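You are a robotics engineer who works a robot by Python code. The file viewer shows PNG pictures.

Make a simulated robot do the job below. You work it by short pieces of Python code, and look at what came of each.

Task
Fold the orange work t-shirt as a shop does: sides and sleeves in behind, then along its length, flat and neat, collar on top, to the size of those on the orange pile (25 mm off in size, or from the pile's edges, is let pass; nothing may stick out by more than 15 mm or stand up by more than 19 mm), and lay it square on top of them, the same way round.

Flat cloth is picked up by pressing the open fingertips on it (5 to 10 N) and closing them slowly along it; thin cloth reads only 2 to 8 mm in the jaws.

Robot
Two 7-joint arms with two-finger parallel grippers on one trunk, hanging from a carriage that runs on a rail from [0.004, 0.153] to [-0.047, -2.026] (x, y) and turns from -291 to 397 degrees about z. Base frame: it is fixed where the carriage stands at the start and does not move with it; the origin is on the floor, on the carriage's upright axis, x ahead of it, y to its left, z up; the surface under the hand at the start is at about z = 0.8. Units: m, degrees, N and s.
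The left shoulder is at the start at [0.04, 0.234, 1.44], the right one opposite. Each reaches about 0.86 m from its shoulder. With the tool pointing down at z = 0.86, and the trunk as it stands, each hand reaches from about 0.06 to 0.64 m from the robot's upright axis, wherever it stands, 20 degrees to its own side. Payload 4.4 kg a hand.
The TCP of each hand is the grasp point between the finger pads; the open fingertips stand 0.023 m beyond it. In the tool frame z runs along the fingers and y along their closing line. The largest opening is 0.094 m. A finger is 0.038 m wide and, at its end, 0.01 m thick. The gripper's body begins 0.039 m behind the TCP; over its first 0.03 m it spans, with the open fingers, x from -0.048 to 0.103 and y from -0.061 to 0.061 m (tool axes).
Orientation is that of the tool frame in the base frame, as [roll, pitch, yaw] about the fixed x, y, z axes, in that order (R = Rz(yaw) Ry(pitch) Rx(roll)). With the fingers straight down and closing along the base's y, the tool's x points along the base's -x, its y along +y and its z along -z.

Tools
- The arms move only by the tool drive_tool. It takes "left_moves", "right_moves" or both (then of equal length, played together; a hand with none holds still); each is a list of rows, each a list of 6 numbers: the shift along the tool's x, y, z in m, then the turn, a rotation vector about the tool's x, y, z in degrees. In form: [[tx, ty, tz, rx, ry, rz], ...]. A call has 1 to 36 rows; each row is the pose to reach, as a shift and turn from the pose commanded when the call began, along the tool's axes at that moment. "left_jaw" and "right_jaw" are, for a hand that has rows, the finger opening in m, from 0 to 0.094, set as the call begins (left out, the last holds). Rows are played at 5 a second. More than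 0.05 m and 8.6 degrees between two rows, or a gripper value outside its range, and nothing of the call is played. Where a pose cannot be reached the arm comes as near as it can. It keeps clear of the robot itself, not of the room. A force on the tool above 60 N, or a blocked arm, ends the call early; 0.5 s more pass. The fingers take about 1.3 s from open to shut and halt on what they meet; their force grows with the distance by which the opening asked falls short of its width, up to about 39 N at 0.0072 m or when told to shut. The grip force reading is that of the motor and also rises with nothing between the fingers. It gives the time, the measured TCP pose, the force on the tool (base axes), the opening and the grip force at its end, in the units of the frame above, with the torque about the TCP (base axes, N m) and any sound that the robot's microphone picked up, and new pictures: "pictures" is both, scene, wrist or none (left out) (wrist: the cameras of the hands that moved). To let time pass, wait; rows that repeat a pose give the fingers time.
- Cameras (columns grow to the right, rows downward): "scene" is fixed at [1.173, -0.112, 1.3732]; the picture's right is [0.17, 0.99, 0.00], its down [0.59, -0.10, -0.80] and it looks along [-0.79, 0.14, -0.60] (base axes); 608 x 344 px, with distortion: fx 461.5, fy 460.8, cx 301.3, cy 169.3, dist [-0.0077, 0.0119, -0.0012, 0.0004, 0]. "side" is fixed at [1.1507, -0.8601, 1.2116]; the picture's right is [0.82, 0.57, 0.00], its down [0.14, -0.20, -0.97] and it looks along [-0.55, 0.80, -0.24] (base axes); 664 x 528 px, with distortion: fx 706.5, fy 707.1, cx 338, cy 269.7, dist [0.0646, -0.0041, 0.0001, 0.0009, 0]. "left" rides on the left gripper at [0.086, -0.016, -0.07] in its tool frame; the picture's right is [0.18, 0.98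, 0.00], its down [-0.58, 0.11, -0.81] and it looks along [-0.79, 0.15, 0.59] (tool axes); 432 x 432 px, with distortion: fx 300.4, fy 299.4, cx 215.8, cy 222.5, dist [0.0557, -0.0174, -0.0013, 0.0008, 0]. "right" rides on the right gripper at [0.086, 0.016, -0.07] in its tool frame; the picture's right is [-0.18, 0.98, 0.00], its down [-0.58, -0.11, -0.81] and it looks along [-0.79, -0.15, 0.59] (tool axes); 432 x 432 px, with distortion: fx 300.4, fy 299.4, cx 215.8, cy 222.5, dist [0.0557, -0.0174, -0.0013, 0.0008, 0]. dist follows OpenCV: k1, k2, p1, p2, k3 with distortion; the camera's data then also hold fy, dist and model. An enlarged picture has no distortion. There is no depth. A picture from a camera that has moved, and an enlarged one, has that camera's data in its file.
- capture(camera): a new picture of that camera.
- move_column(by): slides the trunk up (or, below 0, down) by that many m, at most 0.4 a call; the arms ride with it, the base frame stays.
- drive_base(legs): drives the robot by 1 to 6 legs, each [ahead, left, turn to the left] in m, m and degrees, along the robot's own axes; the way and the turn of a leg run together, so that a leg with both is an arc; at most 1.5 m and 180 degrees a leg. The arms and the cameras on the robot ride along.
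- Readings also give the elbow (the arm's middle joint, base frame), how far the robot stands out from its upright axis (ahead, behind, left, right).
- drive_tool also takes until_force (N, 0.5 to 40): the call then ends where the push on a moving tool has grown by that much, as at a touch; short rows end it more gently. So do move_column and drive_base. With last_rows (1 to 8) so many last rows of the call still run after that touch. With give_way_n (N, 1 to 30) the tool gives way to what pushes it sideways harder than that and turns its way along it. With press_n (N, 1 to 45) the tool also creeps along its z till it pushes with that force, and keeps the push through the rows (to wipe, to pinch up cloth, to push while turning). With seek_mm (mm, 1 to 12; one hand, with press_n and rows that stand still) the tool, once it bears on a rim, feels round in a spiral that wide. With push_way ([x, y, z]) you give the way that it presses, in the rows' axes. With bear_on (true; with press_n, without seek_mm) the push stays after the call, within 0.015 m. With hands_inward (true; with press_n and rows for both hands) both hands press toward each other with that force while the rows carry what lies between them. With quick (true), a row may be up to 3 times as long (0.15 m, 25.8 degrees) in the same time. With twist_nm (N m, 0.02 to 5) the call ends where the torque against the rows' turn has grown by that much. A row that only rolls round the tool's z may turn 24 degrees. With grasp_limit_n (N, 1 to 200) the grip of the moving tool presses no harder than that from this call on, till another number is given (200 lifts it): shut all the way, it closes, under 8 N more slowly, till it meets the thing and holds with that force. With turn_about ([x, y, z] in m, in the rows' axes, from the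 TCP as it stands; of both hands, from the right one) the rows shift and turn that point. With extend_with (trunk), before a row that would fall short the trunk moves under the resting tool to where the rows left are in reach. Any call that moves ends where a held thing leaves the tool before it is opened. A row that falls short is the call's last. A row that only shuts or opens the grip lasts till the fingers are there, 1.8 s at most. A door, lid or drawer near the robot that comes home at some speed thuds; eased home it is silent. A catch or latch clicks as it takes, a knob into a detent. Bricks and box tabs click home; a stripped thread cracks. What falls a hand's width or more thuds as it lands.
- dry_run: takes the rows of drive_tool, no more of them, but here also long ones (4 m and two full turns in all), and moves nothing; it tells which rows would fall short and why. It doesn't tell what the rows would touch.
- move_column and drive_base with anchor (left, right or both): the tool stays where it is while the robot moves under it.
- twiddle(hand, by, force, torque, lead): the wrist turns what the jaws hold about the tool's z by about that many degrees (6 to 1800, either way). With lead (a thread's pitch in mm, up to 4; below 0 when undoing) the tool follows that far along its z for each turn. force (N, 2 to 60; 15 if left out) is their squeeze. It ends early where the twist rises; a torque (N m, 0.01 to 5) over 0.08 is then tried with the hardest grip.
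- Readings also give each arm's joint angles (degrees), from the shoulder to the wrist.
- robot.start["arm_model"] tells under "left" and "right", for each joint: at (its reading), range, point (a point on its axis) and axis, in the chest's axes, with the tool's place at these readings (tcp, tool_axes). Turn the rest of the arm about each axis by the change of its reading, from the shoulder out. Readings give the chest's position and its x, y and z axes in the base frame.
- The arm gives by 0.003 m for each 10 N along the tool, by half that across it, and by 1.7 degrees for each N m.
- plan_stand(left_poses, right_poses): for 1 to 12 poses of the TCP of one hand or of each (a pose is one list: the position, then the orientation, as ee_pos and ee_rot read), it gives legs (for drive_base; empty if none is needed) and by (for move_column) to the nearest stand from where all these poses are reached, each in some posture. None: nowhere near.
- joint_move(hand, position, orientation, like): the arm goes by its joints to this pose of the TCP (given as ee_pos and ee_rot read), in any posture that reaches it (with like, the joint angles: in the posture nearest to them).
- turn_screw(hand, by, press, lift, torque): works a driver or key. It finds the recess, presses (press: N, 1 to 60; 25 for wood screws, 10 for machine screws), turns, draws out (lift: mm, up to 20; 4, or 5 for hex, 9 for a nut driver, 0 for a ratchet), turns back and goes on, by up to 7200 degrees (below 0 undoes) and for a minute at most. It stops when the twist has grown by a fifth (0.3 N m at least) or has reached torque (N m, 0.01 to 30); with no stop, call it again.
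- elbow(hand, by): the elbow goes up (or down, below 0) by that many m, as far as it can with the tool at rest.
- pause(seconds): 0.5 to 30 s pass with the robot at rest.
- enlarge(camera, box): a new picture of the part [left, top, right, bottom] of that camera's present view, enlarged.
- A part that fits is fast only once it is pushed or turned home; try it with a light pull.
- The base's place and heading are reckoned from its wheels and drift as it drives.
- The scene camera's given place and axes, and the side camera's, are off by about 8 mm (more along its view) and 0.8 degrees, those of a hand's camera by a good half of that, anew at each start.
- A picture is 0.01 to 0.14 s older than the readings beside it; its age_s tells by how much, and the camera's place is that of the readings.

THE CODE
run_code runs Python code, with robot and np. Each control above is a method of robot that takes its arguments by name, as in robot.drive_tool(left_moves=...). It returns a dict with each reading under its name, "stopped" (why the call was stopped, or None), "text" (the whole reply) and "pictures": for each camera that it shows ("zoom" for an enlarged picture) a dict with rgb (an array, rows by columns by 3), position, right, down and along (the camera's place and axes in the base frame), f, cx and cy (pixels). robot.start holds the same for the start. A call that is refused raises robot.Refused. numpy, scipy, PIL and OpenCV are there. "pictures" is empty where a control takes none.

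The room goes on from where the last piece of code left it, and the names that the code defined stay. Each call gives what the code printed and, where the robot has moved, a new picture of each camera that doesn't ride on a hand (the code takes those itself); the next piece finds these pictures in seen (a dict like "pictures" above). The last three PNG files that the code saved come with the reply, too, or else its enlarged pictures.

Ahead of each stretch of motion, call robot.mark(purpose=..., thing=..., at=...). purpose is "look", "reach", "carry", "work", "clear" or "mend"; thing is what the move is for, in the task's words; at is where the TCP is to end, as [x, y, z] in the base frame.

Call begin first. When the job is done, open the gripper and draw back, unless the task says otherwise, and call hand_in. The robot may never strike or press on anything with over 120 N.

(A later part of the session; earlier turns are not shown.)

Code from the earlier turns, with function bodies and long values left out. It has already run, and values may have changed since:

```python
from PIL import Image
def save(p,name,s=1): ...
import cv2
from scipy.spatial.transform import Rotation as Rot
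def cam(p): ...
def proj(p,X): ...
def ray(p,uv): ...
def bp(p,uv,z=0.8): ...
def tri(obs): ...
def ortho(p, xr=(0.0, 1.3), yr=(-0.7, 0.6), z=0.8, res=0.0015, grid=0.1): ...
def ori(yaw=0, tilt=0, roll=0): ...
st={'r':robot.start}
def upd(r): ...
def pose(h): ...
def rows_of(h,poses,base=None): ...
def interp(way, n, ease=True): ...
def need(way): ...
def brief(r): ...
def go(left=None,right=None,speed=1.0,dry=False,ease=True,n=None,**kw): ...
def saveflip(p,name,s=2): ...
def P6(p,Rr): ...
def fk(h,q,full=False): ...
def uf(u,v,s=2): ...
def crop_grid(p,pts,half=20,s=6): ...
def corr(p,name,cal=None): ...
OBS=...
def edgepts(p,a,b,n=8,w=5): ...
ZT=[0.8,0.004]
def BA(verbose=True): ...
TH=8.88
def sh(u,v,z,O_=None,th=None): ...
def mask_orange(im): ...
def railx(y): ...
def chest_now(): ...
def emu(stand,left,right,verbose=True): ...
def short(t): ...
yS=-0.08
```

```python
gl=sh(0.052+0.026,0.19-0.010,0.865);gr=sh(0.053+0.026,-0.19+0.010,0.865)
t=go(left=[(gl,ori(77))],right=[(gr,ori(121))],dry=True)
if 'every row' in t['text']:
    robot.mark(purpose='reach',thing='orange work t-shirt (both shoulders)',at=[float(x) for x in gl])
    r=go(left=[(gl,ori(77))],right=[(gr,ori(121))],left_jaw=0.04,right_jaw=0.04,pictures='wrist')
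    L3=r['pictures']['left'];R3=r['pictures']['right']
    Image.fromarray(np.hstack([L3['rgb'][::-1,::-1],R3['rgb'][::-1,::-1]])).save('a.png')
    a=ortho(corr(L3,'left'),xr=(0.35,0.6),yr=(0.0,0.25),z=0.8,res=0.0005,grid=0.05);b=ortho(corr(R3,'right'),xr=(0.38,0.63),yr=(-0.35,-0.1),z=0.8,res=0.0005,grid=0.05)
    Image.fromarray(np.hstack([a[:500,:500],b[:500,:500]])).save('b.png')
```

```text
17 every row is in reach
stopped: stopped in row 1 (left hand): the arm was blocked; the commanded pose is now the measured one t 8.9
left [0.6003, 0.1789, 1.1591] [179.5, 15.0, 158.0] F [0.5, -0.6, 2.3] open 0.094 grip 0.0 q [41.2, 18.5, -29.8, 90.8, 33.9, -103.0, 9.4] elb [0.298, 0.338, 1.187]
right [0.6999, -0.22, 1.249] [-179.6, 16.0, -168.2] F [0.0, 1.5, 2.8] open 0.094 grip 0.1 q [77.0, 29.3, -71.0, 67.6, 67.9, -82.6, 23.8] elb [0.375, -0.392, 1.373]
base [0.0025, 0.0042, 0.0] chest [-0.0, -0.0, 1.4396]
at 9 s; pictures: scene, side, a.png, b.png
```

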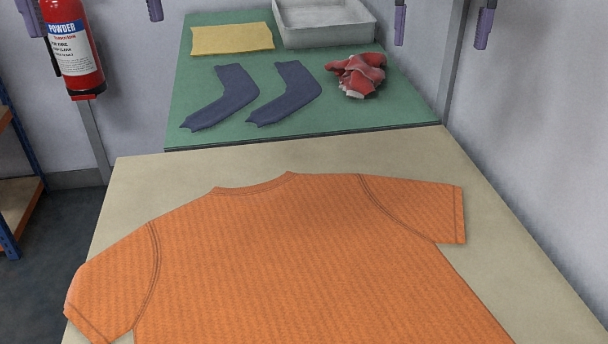

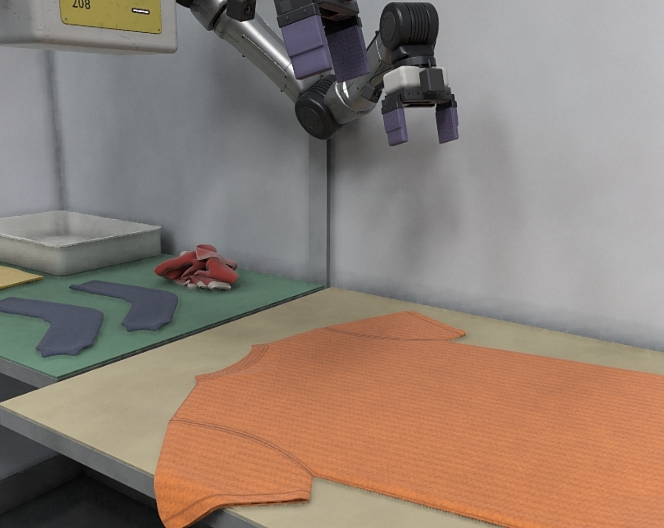

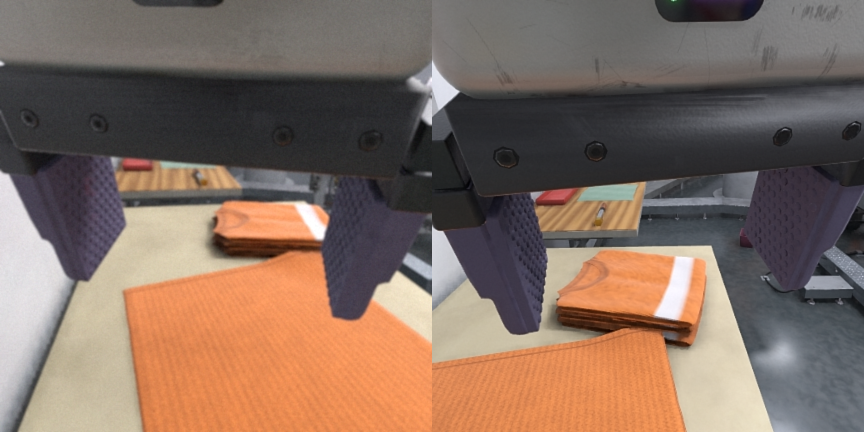

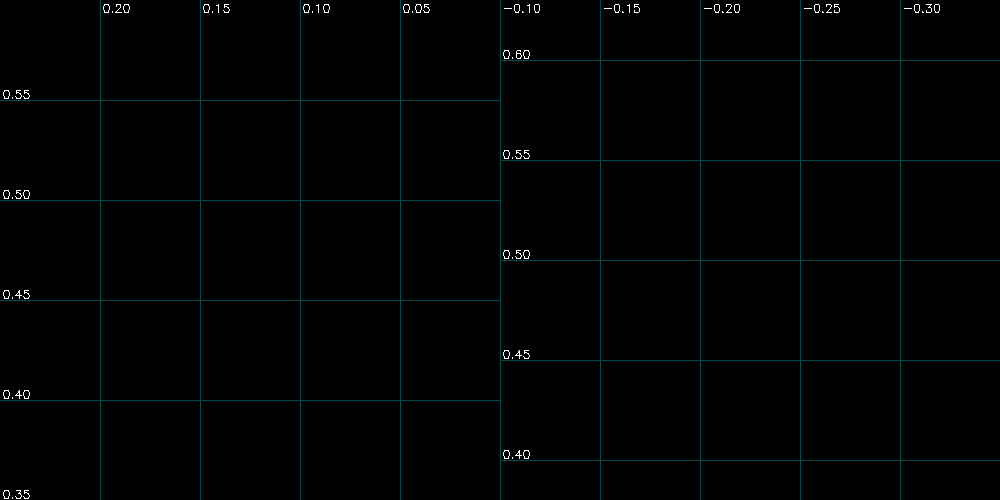

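```python
def shoulder(h,stand=None):
    if stand is None: c,Rc=chest_now()
    else: c=np.array([railx(stand[0]),stand[0],stand[2]]);Rc=Rot.from_euler('z',stand[1],degrees=True)
    return c+Rc.apply([0.04,0.2344 if h=='left' else -0.2344,0])
def elbow_room(h,poses,stand=None):
    S=shoulder(h,stand);out=[]
    for p,Rr in poses:
        W=np.array(p)-0.162*Rr.apply([0,0,1]);d=np.linalg.norm(W-S);n=(W-S)/d
        a=(0.3758**2-0.327**2+d*d)/(2*d);rad=np.sqrt(max(0.3758**2-a*a,0));C=S+a*n
        out.append([d,C[1]+rad*np.sqrt(1-n[1]**2),C[2]-rad*np.sqrt(1-n[2]**2)])
    out=np.array(out);return 'reach max %.3f, elbow y max %.3f, z min %.3f'%(out[:,0].max(),out[:,1].max(),out[:,2].min())
def legto(yc,H):
    x,y,h=st['r']['robot x, y, heading'];d=np.array([railx(yc)-railx(y),yc-y,0])
    l=Rot.from_euler('z',-h,degrees=True).apply(d);return [float(l[0]),float(l[1]),float(H-h)]
robot.mark(purpose='mend',thing='left elbow away from the wall',at=[0.594,-0.075,1.159])
r=upd(robot.drive_base(legs=[legto(-0.25,0)]));brief(r);print(r['text'][:300])
for h,g,y in(('left',gl,77),('right',gr,121)):
    print(h,elbow_room(h,interp([pose(h),(g,ori(y)),(np.array([0.27,0.18 if h=='left' else -0.18,0.83]),ori(y-9))],30)))
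t=go(left=[(gl,ori(77))],right=[(gr,ori(121))],dry=True)
```

```text
stopped: None t 11.0
left [0.5957, -0.076, 1.1591] [179.6, 15.0, 157.5] F [1.4, -0.2, 1.7] open 0.094 grip 0.1 q [41.2, 18.5, -29.8, 90.8, 33.9, -102.9, 9.4] elb [0.294, 0.086, 1.187]
right [0.692, -0.4759, 1.2488] [-179.6, 16.0, -168.7] F [0.8, 0.9, 2.4] open 0.094 grip 0.0 q [77.0, 29.3, -71.0, 67.7, 67.9, -82.6, 23.8] elb [0.365, -0.645, 1.373]
base [-0.0081, -0.2461, -0.7] chest [-0.006, -0.2501, 1.4396]
time_s: 11.0
left_ee_pos: [0.5957, -0.076, 1.1591]
left_ee_rot: [179.6, 15.0, 157.5]
left_ft_force: [1.4, -0.2, 1.7]
left_torque: [0.32, 0.27, -0.08]
left_opening: 0.094
left_grasp_force: 0.1
left_joint angles: [41.2, 18.5, -29.8, 90.8, 33.9, -102.9, 9.4]
left_elbow: [0.294, 0.086, 1.187]
right_ee_p
left reach max 0.596, elbow y max 0.301, z min 1.064
right reach max 0.667, elbow y max -0.155, z min 1.070
18 every row is in reach
at 11 s; pictures: scene, side
```

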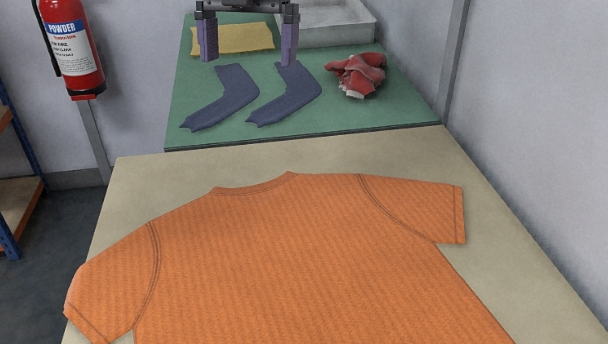

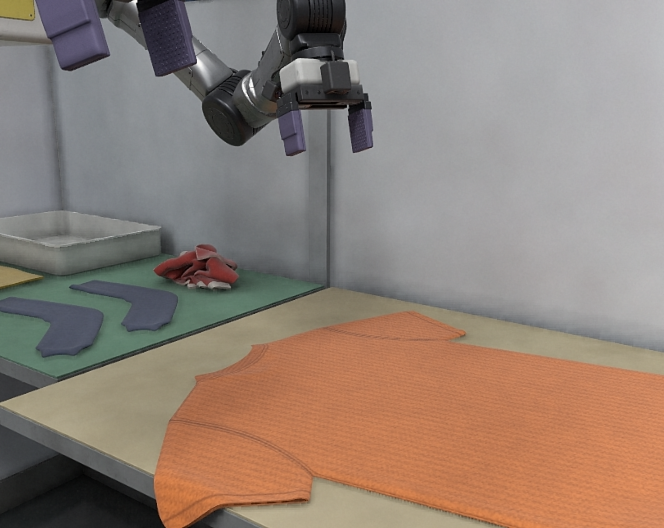

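```python
L2=robot.capture(camera='left')['pictures']['left']
Z7=robot.enlarge(camera='left',box=[160,130,340,270])['pictures']['zoom']
saveflip(Z7,'c.png')
robot.mark(purpose='reach',thing='orange work t-shirt (both shoulders)',at=[float(x) for x in gl])
r=go(left=[(gl,ori(77))],right=[(gr,ori(121))],left_jaw=0.04,right_jaw=0.04,pictures='wrist')
L3=r['pictures']['left'];R3=r['pictures']['right']
Image.fromarray(np.hstack([L3['rgb'][::-1,::-1],R3['rgb'][::-1,::-1]])).save('a.png')
a=ortho(corr(L3,'left'),xr=(0.35,0.6),yr=(0.0,0.25),z=0.8,res=0.0005,grid=0.05);b=ortho(corr(R3,'right'),xr=(0.38,0.63),yr=(-0.35,-0.1),z=0.8,res=0.0005,grid=0.05)
Image.fromarray(np.hstack([a[:500,:500],b[:500,:500]])).save('b.png')
```

```text
stopped: None t 15.1
left [0.4487, 0.1034, 0.8649] [-180.0, -0.1, -103.0] F [1.4, -0.2, 0.5] open 0.0398 grip 0.0 q [9.7, 14.2, 0.4, 74.3, 14.1, -84.6, 73.2] elb [0.129, 0.075, 1.088]
right [0.505, -0.2524, 0.8651] [179.8, 0.1, -59.0] F [0.4, -0.3, 1.0] open 0.0396 grip 0.0 q [51.2, 0.3, -96.3, 45.5, 63.7, -59.9, -66.9] elb [0.322, -0.458, 1.203]
base [-0.0082, -0.2466, -0.7] chest [-0.006, -0.2506, 1.4401]
at 15 s; pictures: scene, side, c.png, a.png, b.png
```

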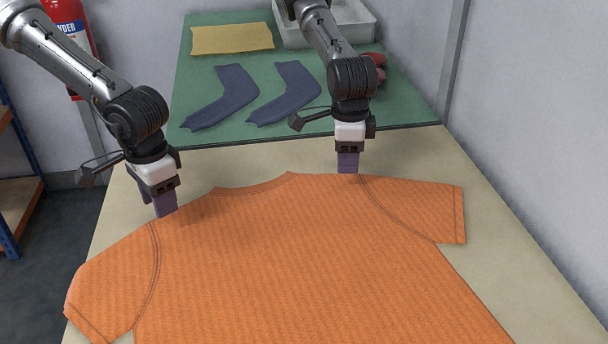

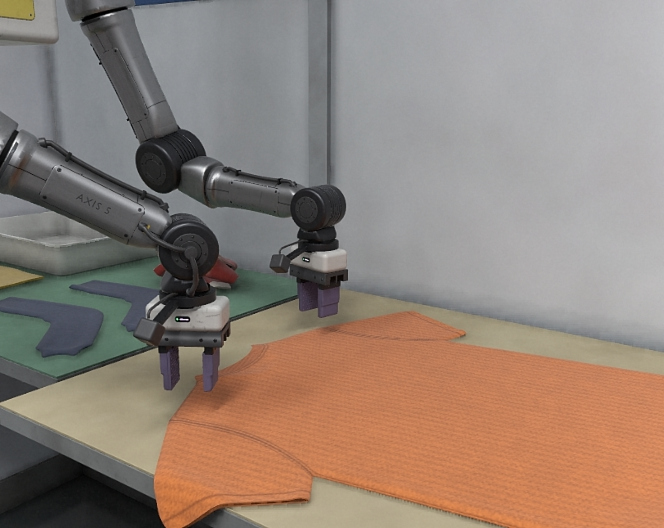

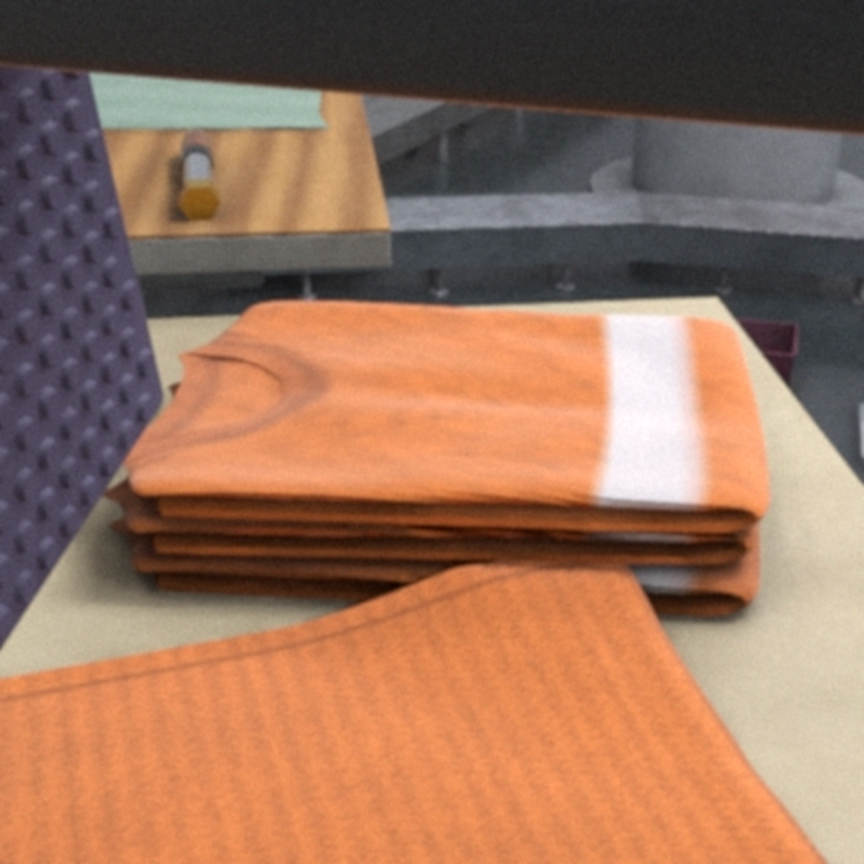

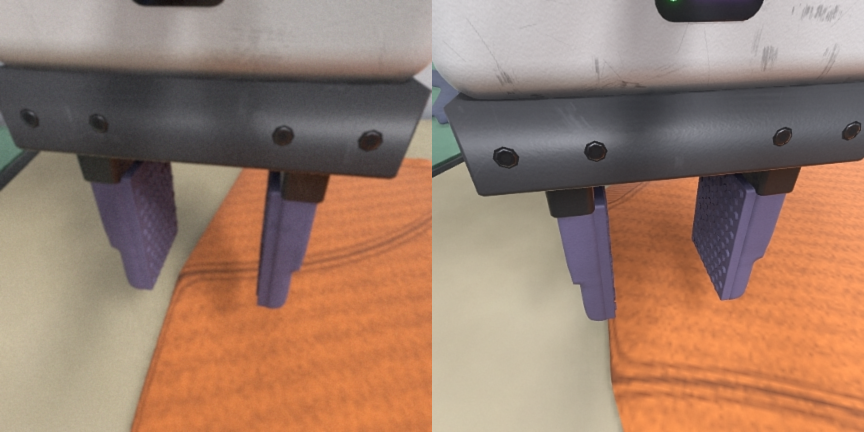

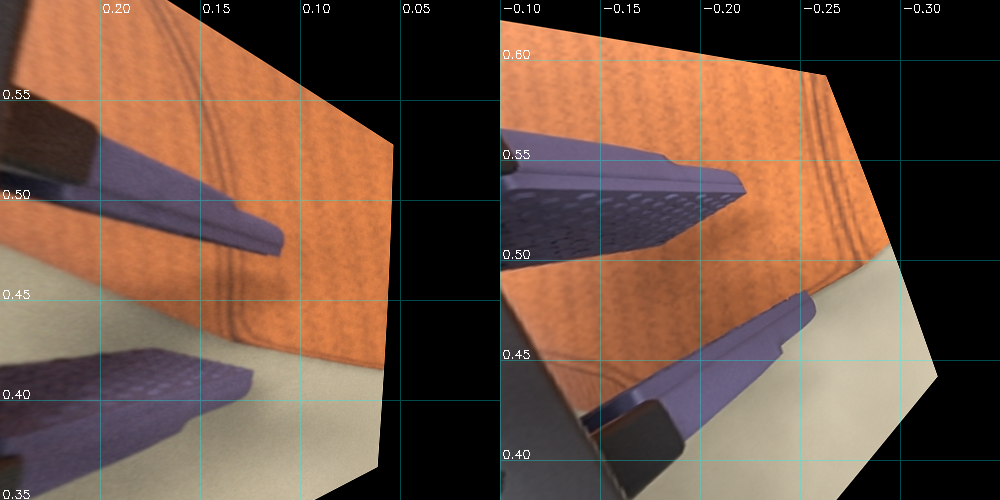

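```python
robot.mark(purpose='reach',thing='orange work t-shirt (both shoulders)',at=[0.451,0.103,0.821])
r=go(left=[([0.451,0.103,0.831],ori(77))],right=[([0.512,-0.248,0.831],ori(121))],n=3)
Zr=[[0,0,0,0,0,0]]
r=upd(robot.drive_tool(left_moves=Zr*4,right_moves=Zr*4,press_n=7,pictures='wrist'));brief(r);print(r['text'][-400:])
def wrist(r=None,name='a.png',s=1):
    P=r['pictures'] if r else {}
    ims=[(P[h] if h in P else robot.capture(camera=h)['pictures'][h]) for h in('left','right')]
    im=Image.fromarray(np.hstack([p['rgb'][::-1,::-1] for p in ims]));im.resize((int(im.width*s),int(im.height*s)),Image.LANCZOS).save(name);return ims
L4,R4=wrist(r,s=1.3)
```

```text
stopped: None t 16.3
left [0.4515, 0.1031, 0.8316] [-180.0, 0.0, -103.1] F [1.0, -2.1, 1.6] open 0.0398 grip 0.1 q [11.6, 13.4, -0.1, 66.0, 13.4, -78.2, 71.9] elb [0.141, 0.069, 1.09]
right [0.5123, -0.2475, 0.8312] [-179.8, -0.1, -59.1] F [0.6, -0.1, 1.0] open 0.0396 grip 0.0 q [47.7, -8.9, -93.9, 24.5, 66.3, -54.2, -78.7] elb [0.302, -0.399, 1.193]
base [-0.0042, -0.2534, -0.4] chest [-0.006, -0.2506, 1.4401]
stopped: None t 17.6
left [0.4517, 0.1032, 0.8263] [-179.9, 0.0, -103.1] F [0.2, 0.2, 1.2] open 0.0398 grip 0.0 q [11.9, 13.3, -0.2, 64.7, 13.4, -77.2, 71.7] elb [0.142, 0.068, 1.09]
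right [0.5144, -0.2469, 0.8248] [-179.6, -0.2, -59.0] F [-2.8, 0.1, 10.5] open 0.0396 grip 0.1 q [46.7, -14.7, -91.7, 11.7, 68.6, -51.5, -86.8] elb [0.29, -0.362, 1.197]
base [-0.0042, -0.2534, -0.4] chest [-0.0059, -0.2508, 1.4403]

left joints allow a turn about the tool's z of: [280.0, -150.0]
right joints allow a turn about the tool's z of: [260.0, -90.0]
trunk travel left (down, up): [-0.577, 0.193]
robot x, y, heading: [-0.0042, -0.2534, -0.4]
stands out: [0.58, 0.09, 0.41, 0.3]
chest position: [-0.0059, -0.2508, 1.4403]
chest axes: [[1.0, -0.0081, 0.0003], [0.0081, 1.0, -0.0002], [-0.0003, 0.0002, 1.0]]
stops so far: 1
at 18 s; pictures: scene, side, a.png
```

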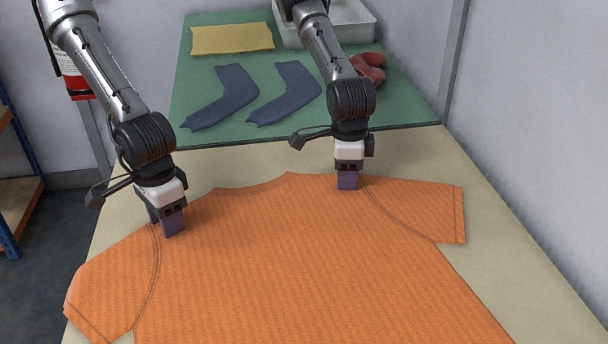

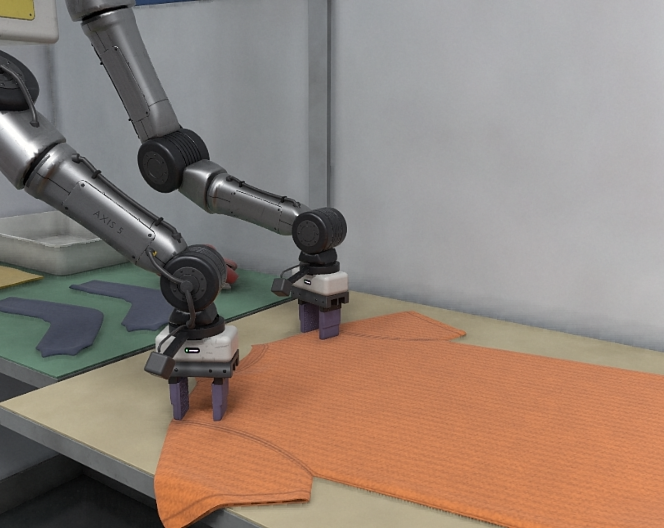

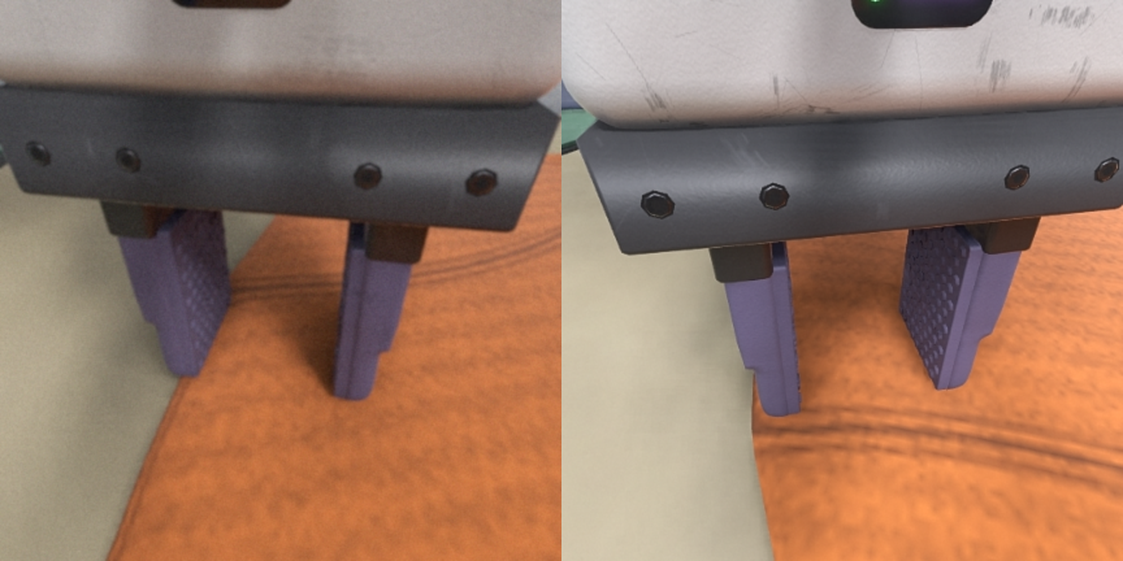

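```python
r=upd(robot.drive_tool(left_moves=Zr*4,press_n=7));brief(r)
if r['left_ft_force'][2]>4:
    robot.mark(purpose='work',thing='orange work t-shirt (pinch the shoulders)',at=r['left_ee_pos'])
    r=upd(robot.drive_tool(left_moves=Zr*6,right_moves=Zr*6,press_n=7,left_jaw=0,right_jaw=0,pictures='wrist'));brief(r)
L4,R4=wrist(r,s=1.3)
```

```text
stopped: None t 18.6
left [0.4526, 0.1034, 0.8253] [-179.7, 0.0, -103.1] F [1.1, -1.0, 6.0] open 0.0398 grip 0.1 q [12.0, 13.2, -0.1, 64.4, 13.4, -76.7, 71.6] elb [0.143, 0.068, 1.09]
right [0.5146, -0.2467, 0.8248] [-179.6, -0.2, -59.0] F [-3.0, -0.2, 11.3] open 0.0396 grip 0.0 q [46.7, -14.8, -91.6, 11.5, 68.6, -51.5, -86.9] elb [0.29, -0.361, 1.197]
base [-0.0042, -0.2533, -0.4] chest [-0.0057, -0.2506, 1.4402]
stopped: None t 24.8
left [0.4544, 0.1036, 0.8254] [-179.7, 0.1, -103.2] F [1.9, -1.0, 7.6] open 0.0048 grip 11.4 q [12.2, 13.2, -0.2, 64.0, 13.3, -76.6, 71.6] elb [0.144, 0.068, 1.09]
right [0.5151, -0.2455, 0.8253] [-179.5, 0.0, -58.8] F [0.5, 2.9, 7.9] open 0.0042 grip 38.8 q [46.7, -13.9, -91.6, 13.5, 67.9, -51.7, -86.0] elb [0.292, -0.367, 1.196]
base [-0.0042, -0.2533, -0.4] chest [-0.0053, -0.2503, 1.4402]
at 25 s; pictures: scene, side, a.png
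```

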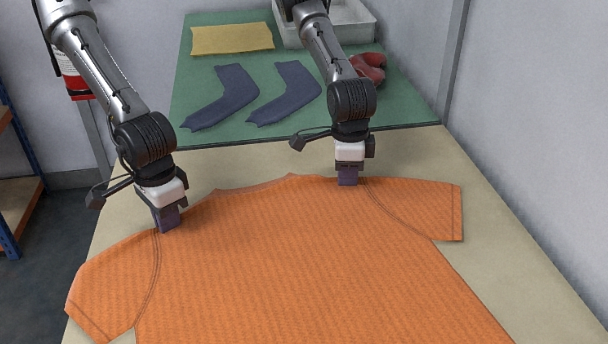

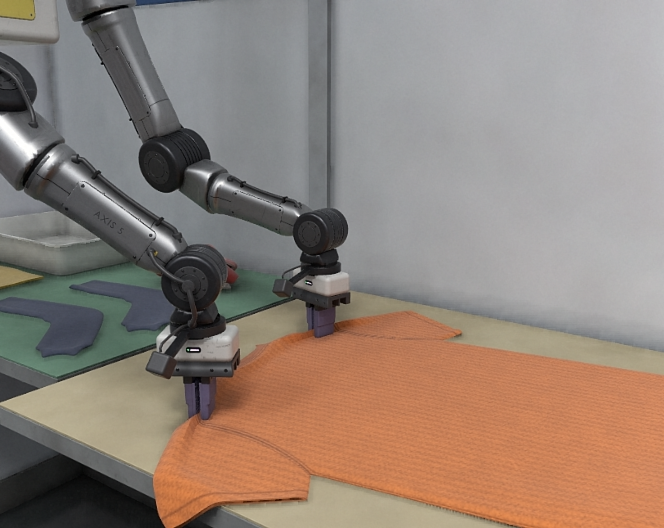

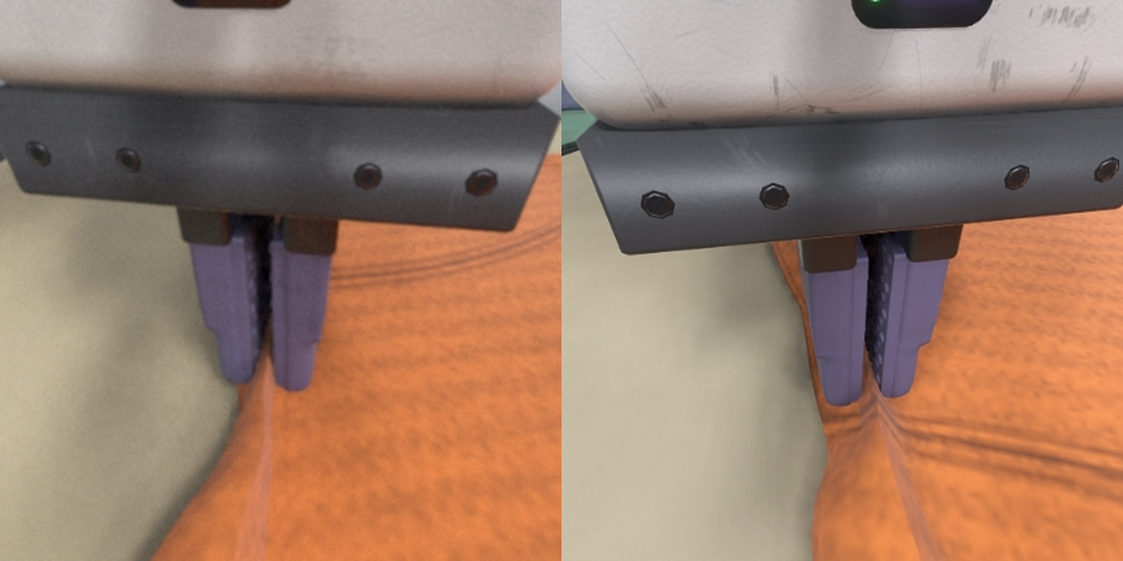

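```python
pl,Rl=pose('left');pr,Rr_=pose('right')
c0=(pl+pr)/2;half=(pl-pr)/2;c1=np.array([0.2945,0.008,0.83])
def dragpose(s,z):
    lat=1-(1-min(s/0.85,1))**1.6
    c=np.array([c0[0]+(c1[0]-c0[0])*s,c0[1]+(c1[1]-c0[1])*lat,z]);a=-TH*lat
    hv=Rot.from_euler('z',a,degrees=True).apply(half);hv[2]=0
    return (c+hv,ori(77+a)),(c-hv,ori(121+a))
def play(left=None,right=None,dry=False,**kw):
    args={h+'_moves':rows_of(h,w) for h,w in(('left',left),('right',right)) if w}
    if dry:
        r=robot.dry_run(**args);print(r['text']);return 'every row' in r['text']
    r=upd(robot.drive_tool(**args,**kw));brief(r);return r
W=[dragpose(s,z) for s,z in [(0,0.835),(0.03,0.843),(0.08,0.848),(0.14,0.85),(0.2,0.85),(0.25,0.85)]]
robot.mark(purpose='carry',thing='orange work t-shirt (draw it within reach)',at=[float(x) for x in dragpose(1,0.83)[0][0]])
if play([w[0] for w in W],[w[1] for w in W],dry=True):
    r=play([w[0] for w in W],[w[1] for w in W],pictures='wrist');wrist(r)
```

```text
every row is in reach
stopped: None t 27.4
left [0.4156, 0.1393, 0.8481] [179.8, -0.1, -106.5] F [1.0, 0.0, 0.5] open 0.0048 grip 11.9 q [5.4, 17.3, 2.3, 74.8, 17.1, -81.8, 67.3] elb [0.101, 0.096, 1.087]
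right [0.4535, -0.2155, 0.8479] [179.9, -0.1, -63.1] F [2.0, 0.7, 0.5] open 0.0042 grip 39.0 q [47.1, -1.2, -96.6, 50.6, 56.6, -61.0, -54.2] elb [0.304, -0.449, 1.183]
base [-0.0042, -0.2533, -0.4] chest [-0.0059, -0.2505, 1.4401]
at 27 s; pictures: scene, side, a.png
```

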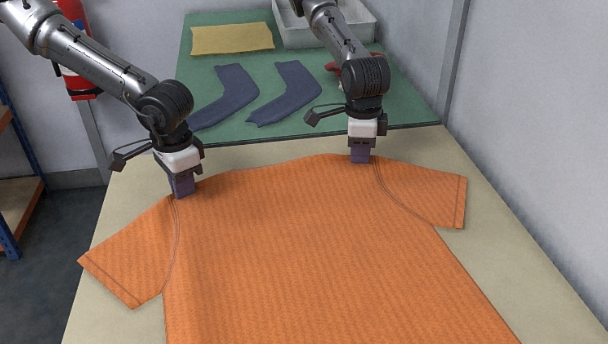

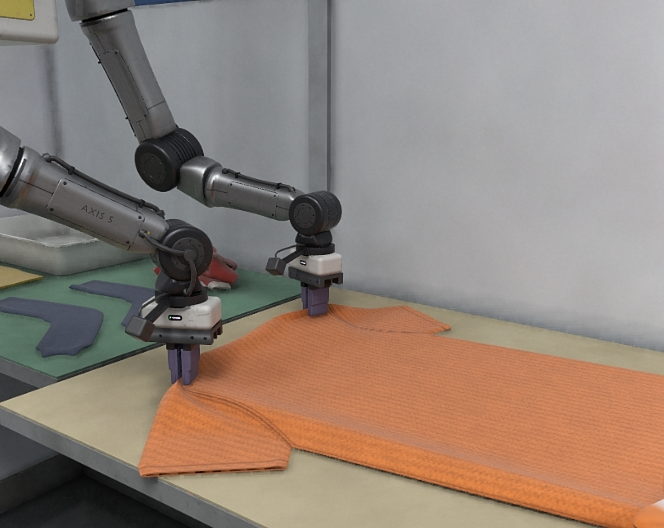

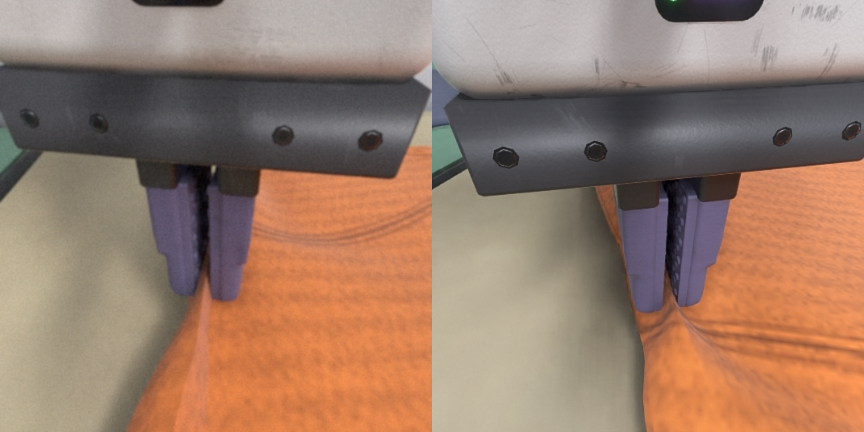

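```python
z=robot.enlarge(camera='side',box=[504,400,664,528]);ZD=z['pictures']['zoom'];save(ZD,'a.png',1.5)
ZT[:]=[0.8,0.001]
for k in OBS:
    if OBS[k][0] in (0.005,0.004): OBS[k]=(0.003,)+OBS[k][1:]
PT=BA()
Image.fromarray(ortho(corr(seen['side'],'side'),xr=(0.2,1.2),yr=(-0.5,0.45),z=0.81,res=0.0012)).save('b.png')
```

```text
cost 11.377525769766098 191 zt 0.7995921501390436 0.0010825593916380428 table [-0.02026597 -0.37057722  0.26573353  1.55669601]
scene [ 1.3 -4.9  3.2] [-0.56  0.17 -1.09]
side [-0.4  0.9  2.1] [-0.12 -0.15  0.4 ]
left [-0.8  0.1 -2.2] [-0.08  0.09 -0.39]
right [ 0.8  5.  -0. ] [0.22 0.02 0.18]
slvTop+ [0.5161 0.3189 0.8036] [3.2 2.8 2.1]
slvLow+ [0.6605 0.2576 0.8035] [3.  2.7 1.7]
pit+ [0.6487 0.2087 0.8017] [3.  2.6 1.8]
pit- [ 0.7262 -0.2885  0.8016] [3.5 2.7 1.6]
slvLow- [ 0.753  -0.3317  0.8031] [3.7 3.2 1.7]
ctip+ [ 0.39   -0.0098  0.8025] [4.4 3.2 1.8]
ctip- [ 0.4127 -0.1607  0.8027] [4.4 3.1 1.6]
tabNR [ 0.2605 -0.3742  0.7996] [6.4 3.7 1.1]
tabNL [0.2732 0.3903 0.7996] [6.4 5.4 1.1]
greenNR [ 0.239  -0.2725  0.7979] [6.2 3.6 2. ]
ctipN [1.2396 0.0409 0.8408] [6.4 3.2 2.7]
ctipF [1.3839 0.0095 0.8393] [7.9 3.5 2.8]
sFL [ 1.3709 -0.2654  0.8589] [11.3  4.9  5.2]
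sFR [ 1.3741 -0.3224  0.8531] [11.5  5.3  5.2]
sNL [ 1.1231 -0.2056  0.8588] [6.7 3.6 4. ]
tabFR [ 1.5478 -0.401   0.7996] [9.6 4.9 1.1]
hemB [1.1669 0.013  0.8007] [5.7 3.1 2.2]
hemT [1.1655 0.0075 0.8428] [5.6 3.  2.5]
wood [ 1.5792 -0.1411  0.8545] [10.7  4.1  3.2]
at 32 s; pictures: a.png, b.png
```

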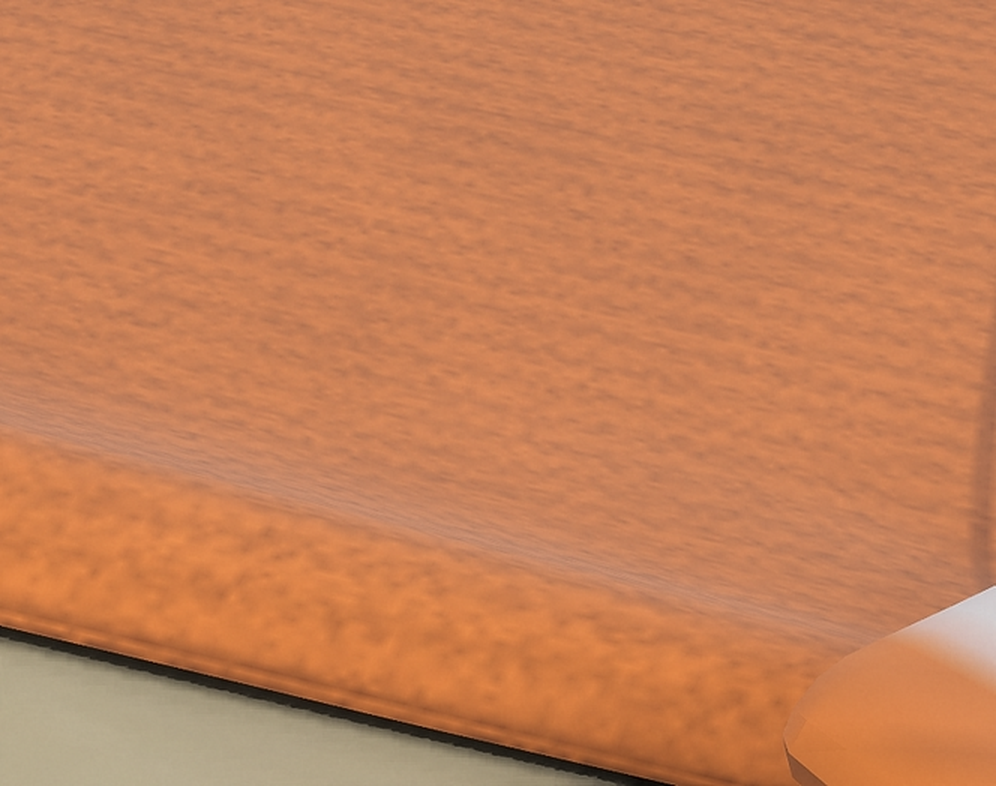

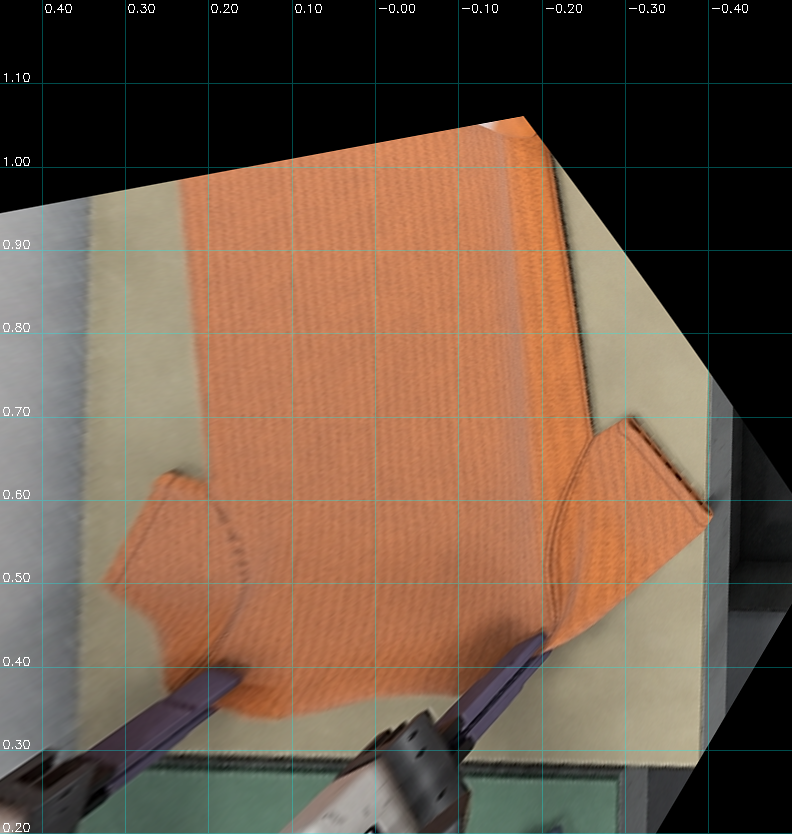

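```python
print(bp(corr(ZD,'side'),[(786/1.5,745/1.5)],0.85))
pr_hold=pose('right');pl_hold=pose('left')
tgt=(pr_hold[0]+[0.012,0,0.03],ori(36,24))
t=go(right=[tgt],dry=True)
if 'every' in t['text']:
    robot.mark(purpose='look',thing='orange pile (did it stay together)',at=[float(x) for x in tgt[0]])
    r=go(right=[tgt],pictures='wrist');R5=r['pictures']['right'];saveflip(R5,'a.png')
    uv=proj(corr(R5,'right'),[1.1,-0.15,0.83])[0];print(uv)
    u0=int(np.clip(uv[0]-80,0,272));v0=int(np.clip(uv[1]-80,0,272))
    Z8=robot.enlarge(camera='right',box=[u0,v0,u0+160,v0+160])['pictures']['zoom'];saveflip(Z8,'b.png')
```

```text
[[ 1.04754262 -0.25502493  0.85      ]]
13 every row is in reach
stopped: None t 38.6
left [0.4159, 0.1389, 0.8481] [179.8, -0.1, -106.5] F [1.1, -1.5, 1.0] open 0.0048 grip 12.0 q [5.3, 17.3, 2.4, 75.1, 17.2, -82.0, 67.3] elb [0.101, 0.096, 1.086]
right [0.4658, -0.215, 0.8776] [180.0, 23.7, -143.5] F [0.8, 3.0, 1.0] open 0.004 grip 39.3 q [34.8, 9.1, -76.7, 70.7, 25.0, -53.8, 30.9] elb [0.251, -0.516, 1.135]
base [-0.0042, -0.2533, -0.4] chest [-0.0058, -0.2505, 1.4388]
[116.26048687 262.24143623]
at 39 s; pictures: scene, side, a.png, b.png
```

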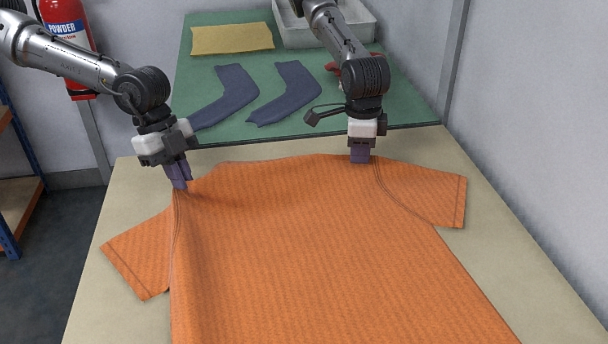

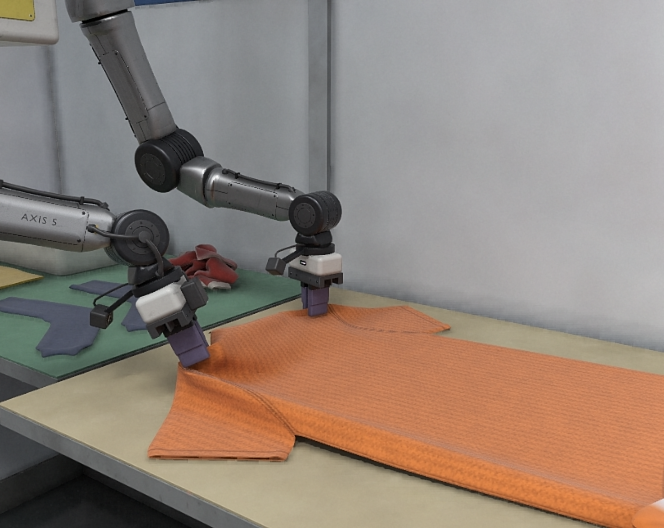

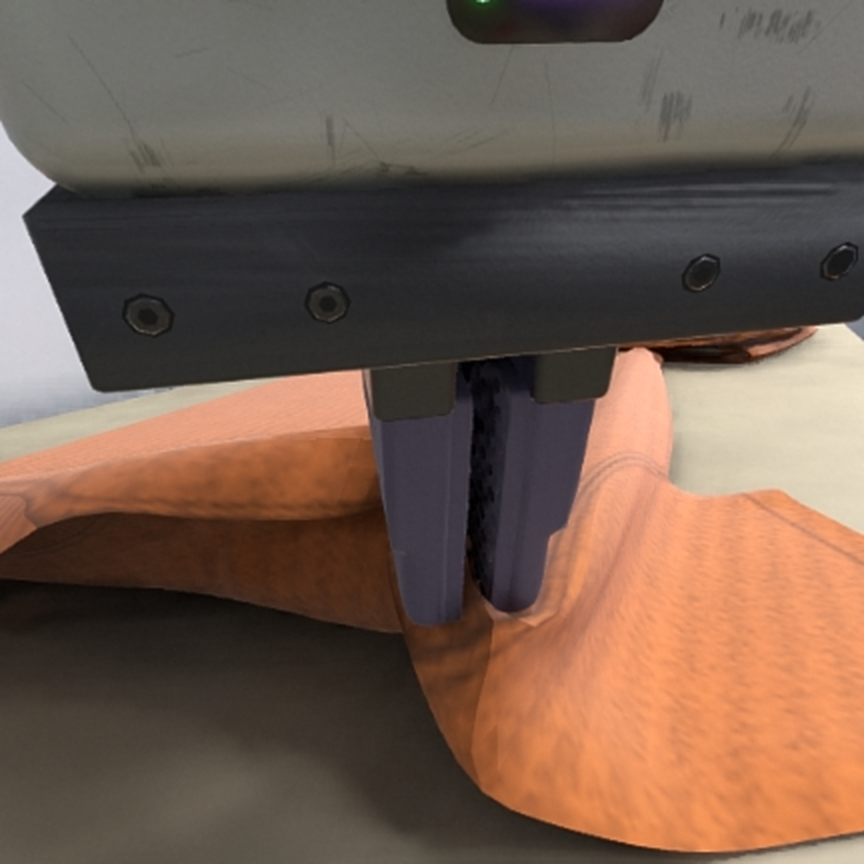

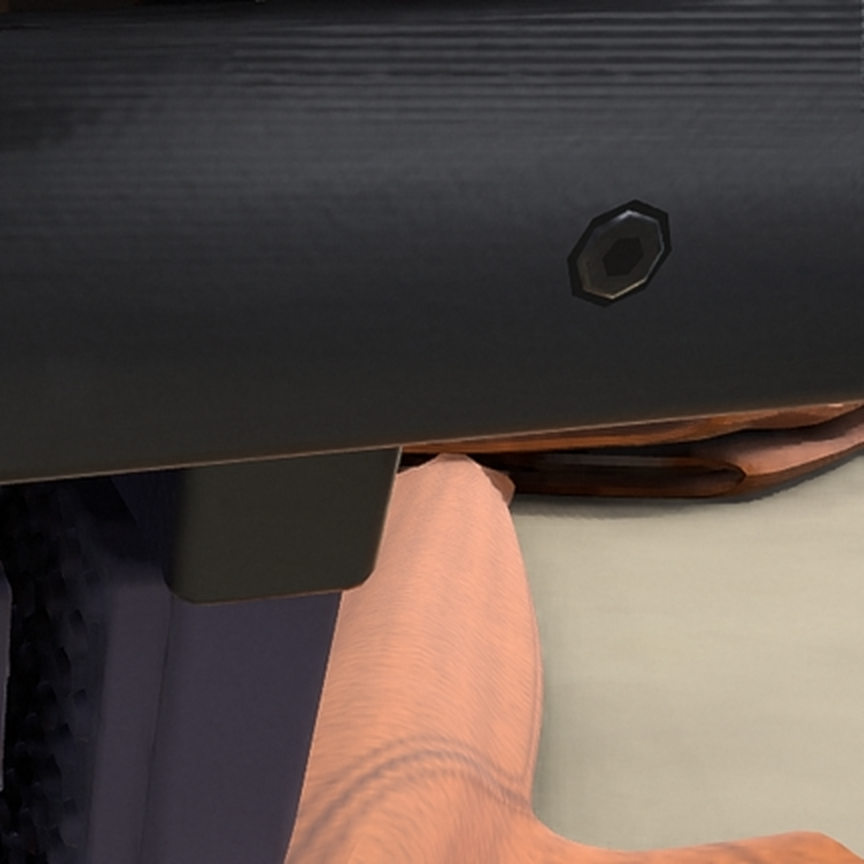

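```python
Z9=robot.enlarge(camera='right',box=[10,225,130,295])['pictures']['zoom'];
Z9c=corr(Z9,'right');im=np.ascontiguousarray(Z9['rgb'][::-1,::-1]);im=cv2.resize(im,(1296,1296),interpolation=cv2.INTER_CUBIC)
im=np.clip(255*(im/255.)**0.7,0,255).astype(np.uint8)
def dots(im,pc,pts,col,s=3,flip=True):
    for P in pts:
        u,v=proj(pc,P)[0]
        if flip:u,v=431-u,431-v
        cv2.circle(im,(int((u+.5)*s),int((v+.5)*s)),4,col,-1)
dots(im,Z9c,[[1.096,-0.284,0.81],[1.096,-0.284,0.80],[1.111,-0.287,0.829],[1.108,-0.289,0.847],[1.36,-0.353,0.81],[1.167,0.013,0.80]],(0,255,0))
dots(im,Z9c,[[1.0475,-0.255,0.85],[1.05,-0.253,0.829]],(0,255,255))
Image.fromarray(im[300:1000]).save('a.png')
```

```text
at 43 s; pictures: a.png
```

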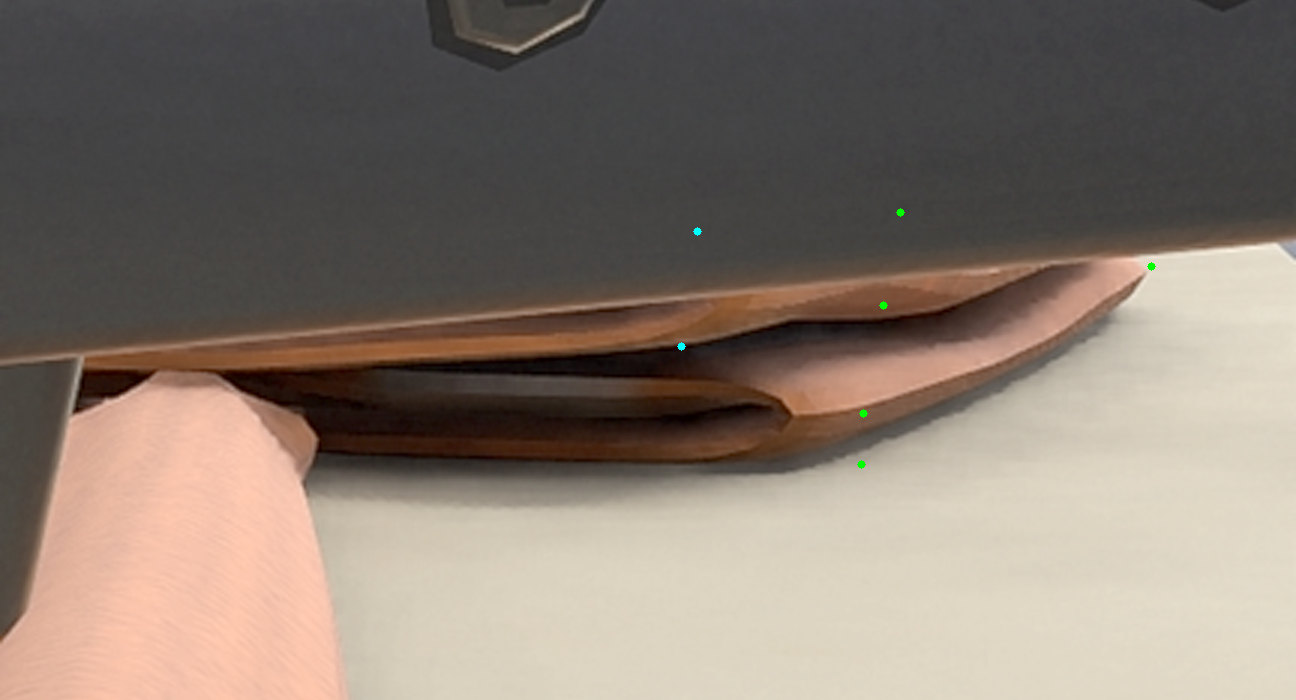

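```python
def px(pc,P,s=3,dv=300):
    u,v=proj(pc,P)[0];return np.round([(431-u+.5)*s,(431-v+.5)*s-dv])
print('table corner',px(Z9c,PT['tabFR']),'right edge',px(Z9c,[1.3,-0.397,0.8]))
for dx in (0,-0.02,-0.04,-0.06):
    print(dx,px(Z9c,[1.096+dx,-0.27,0.81]),px(Z9c,[1.096+dx,-0.27,0.80]),px(Z9c,[1.36+dx,-0.345,0.81]))
Z10=robot.enlarge(camera='right',box=[0,230,72,302])['pictures']['zoom'];Z11=robot.enlarge(camera='right',box=[60,215,132,287])['pictures']['zoom']
for Z,n in((Z10,'a.png'),(Z11,'b.png')):
    im=cv2.resize(np.ascontiguousarray(Z['rgb'][::-1,::-1]),(864,864),interpolation=cv2.INTER_CUBIC);im=np.clip(255*(im/255.)**0.65,0,255).astype(np.uint8)
    dots(im,corr(Z,'right'),[PT['tabFR']],(0,255,0),s=2);Image.fromarray(im).save(n)
```

```text
table corner [1279.  234.] right edge [1399.  329.]
0 [782. 414.] [780. 465.] [1115.  267.]
-0.02 [782. 429.] [780. 481.] [1122.  275.]
-0.04 [782. 444.] [780. 498.] [1129.  284.]
-0.06 [782. 460.] [780. 516.] [1137.  292.]
at 43 s; pictures: a.png, b.png
```

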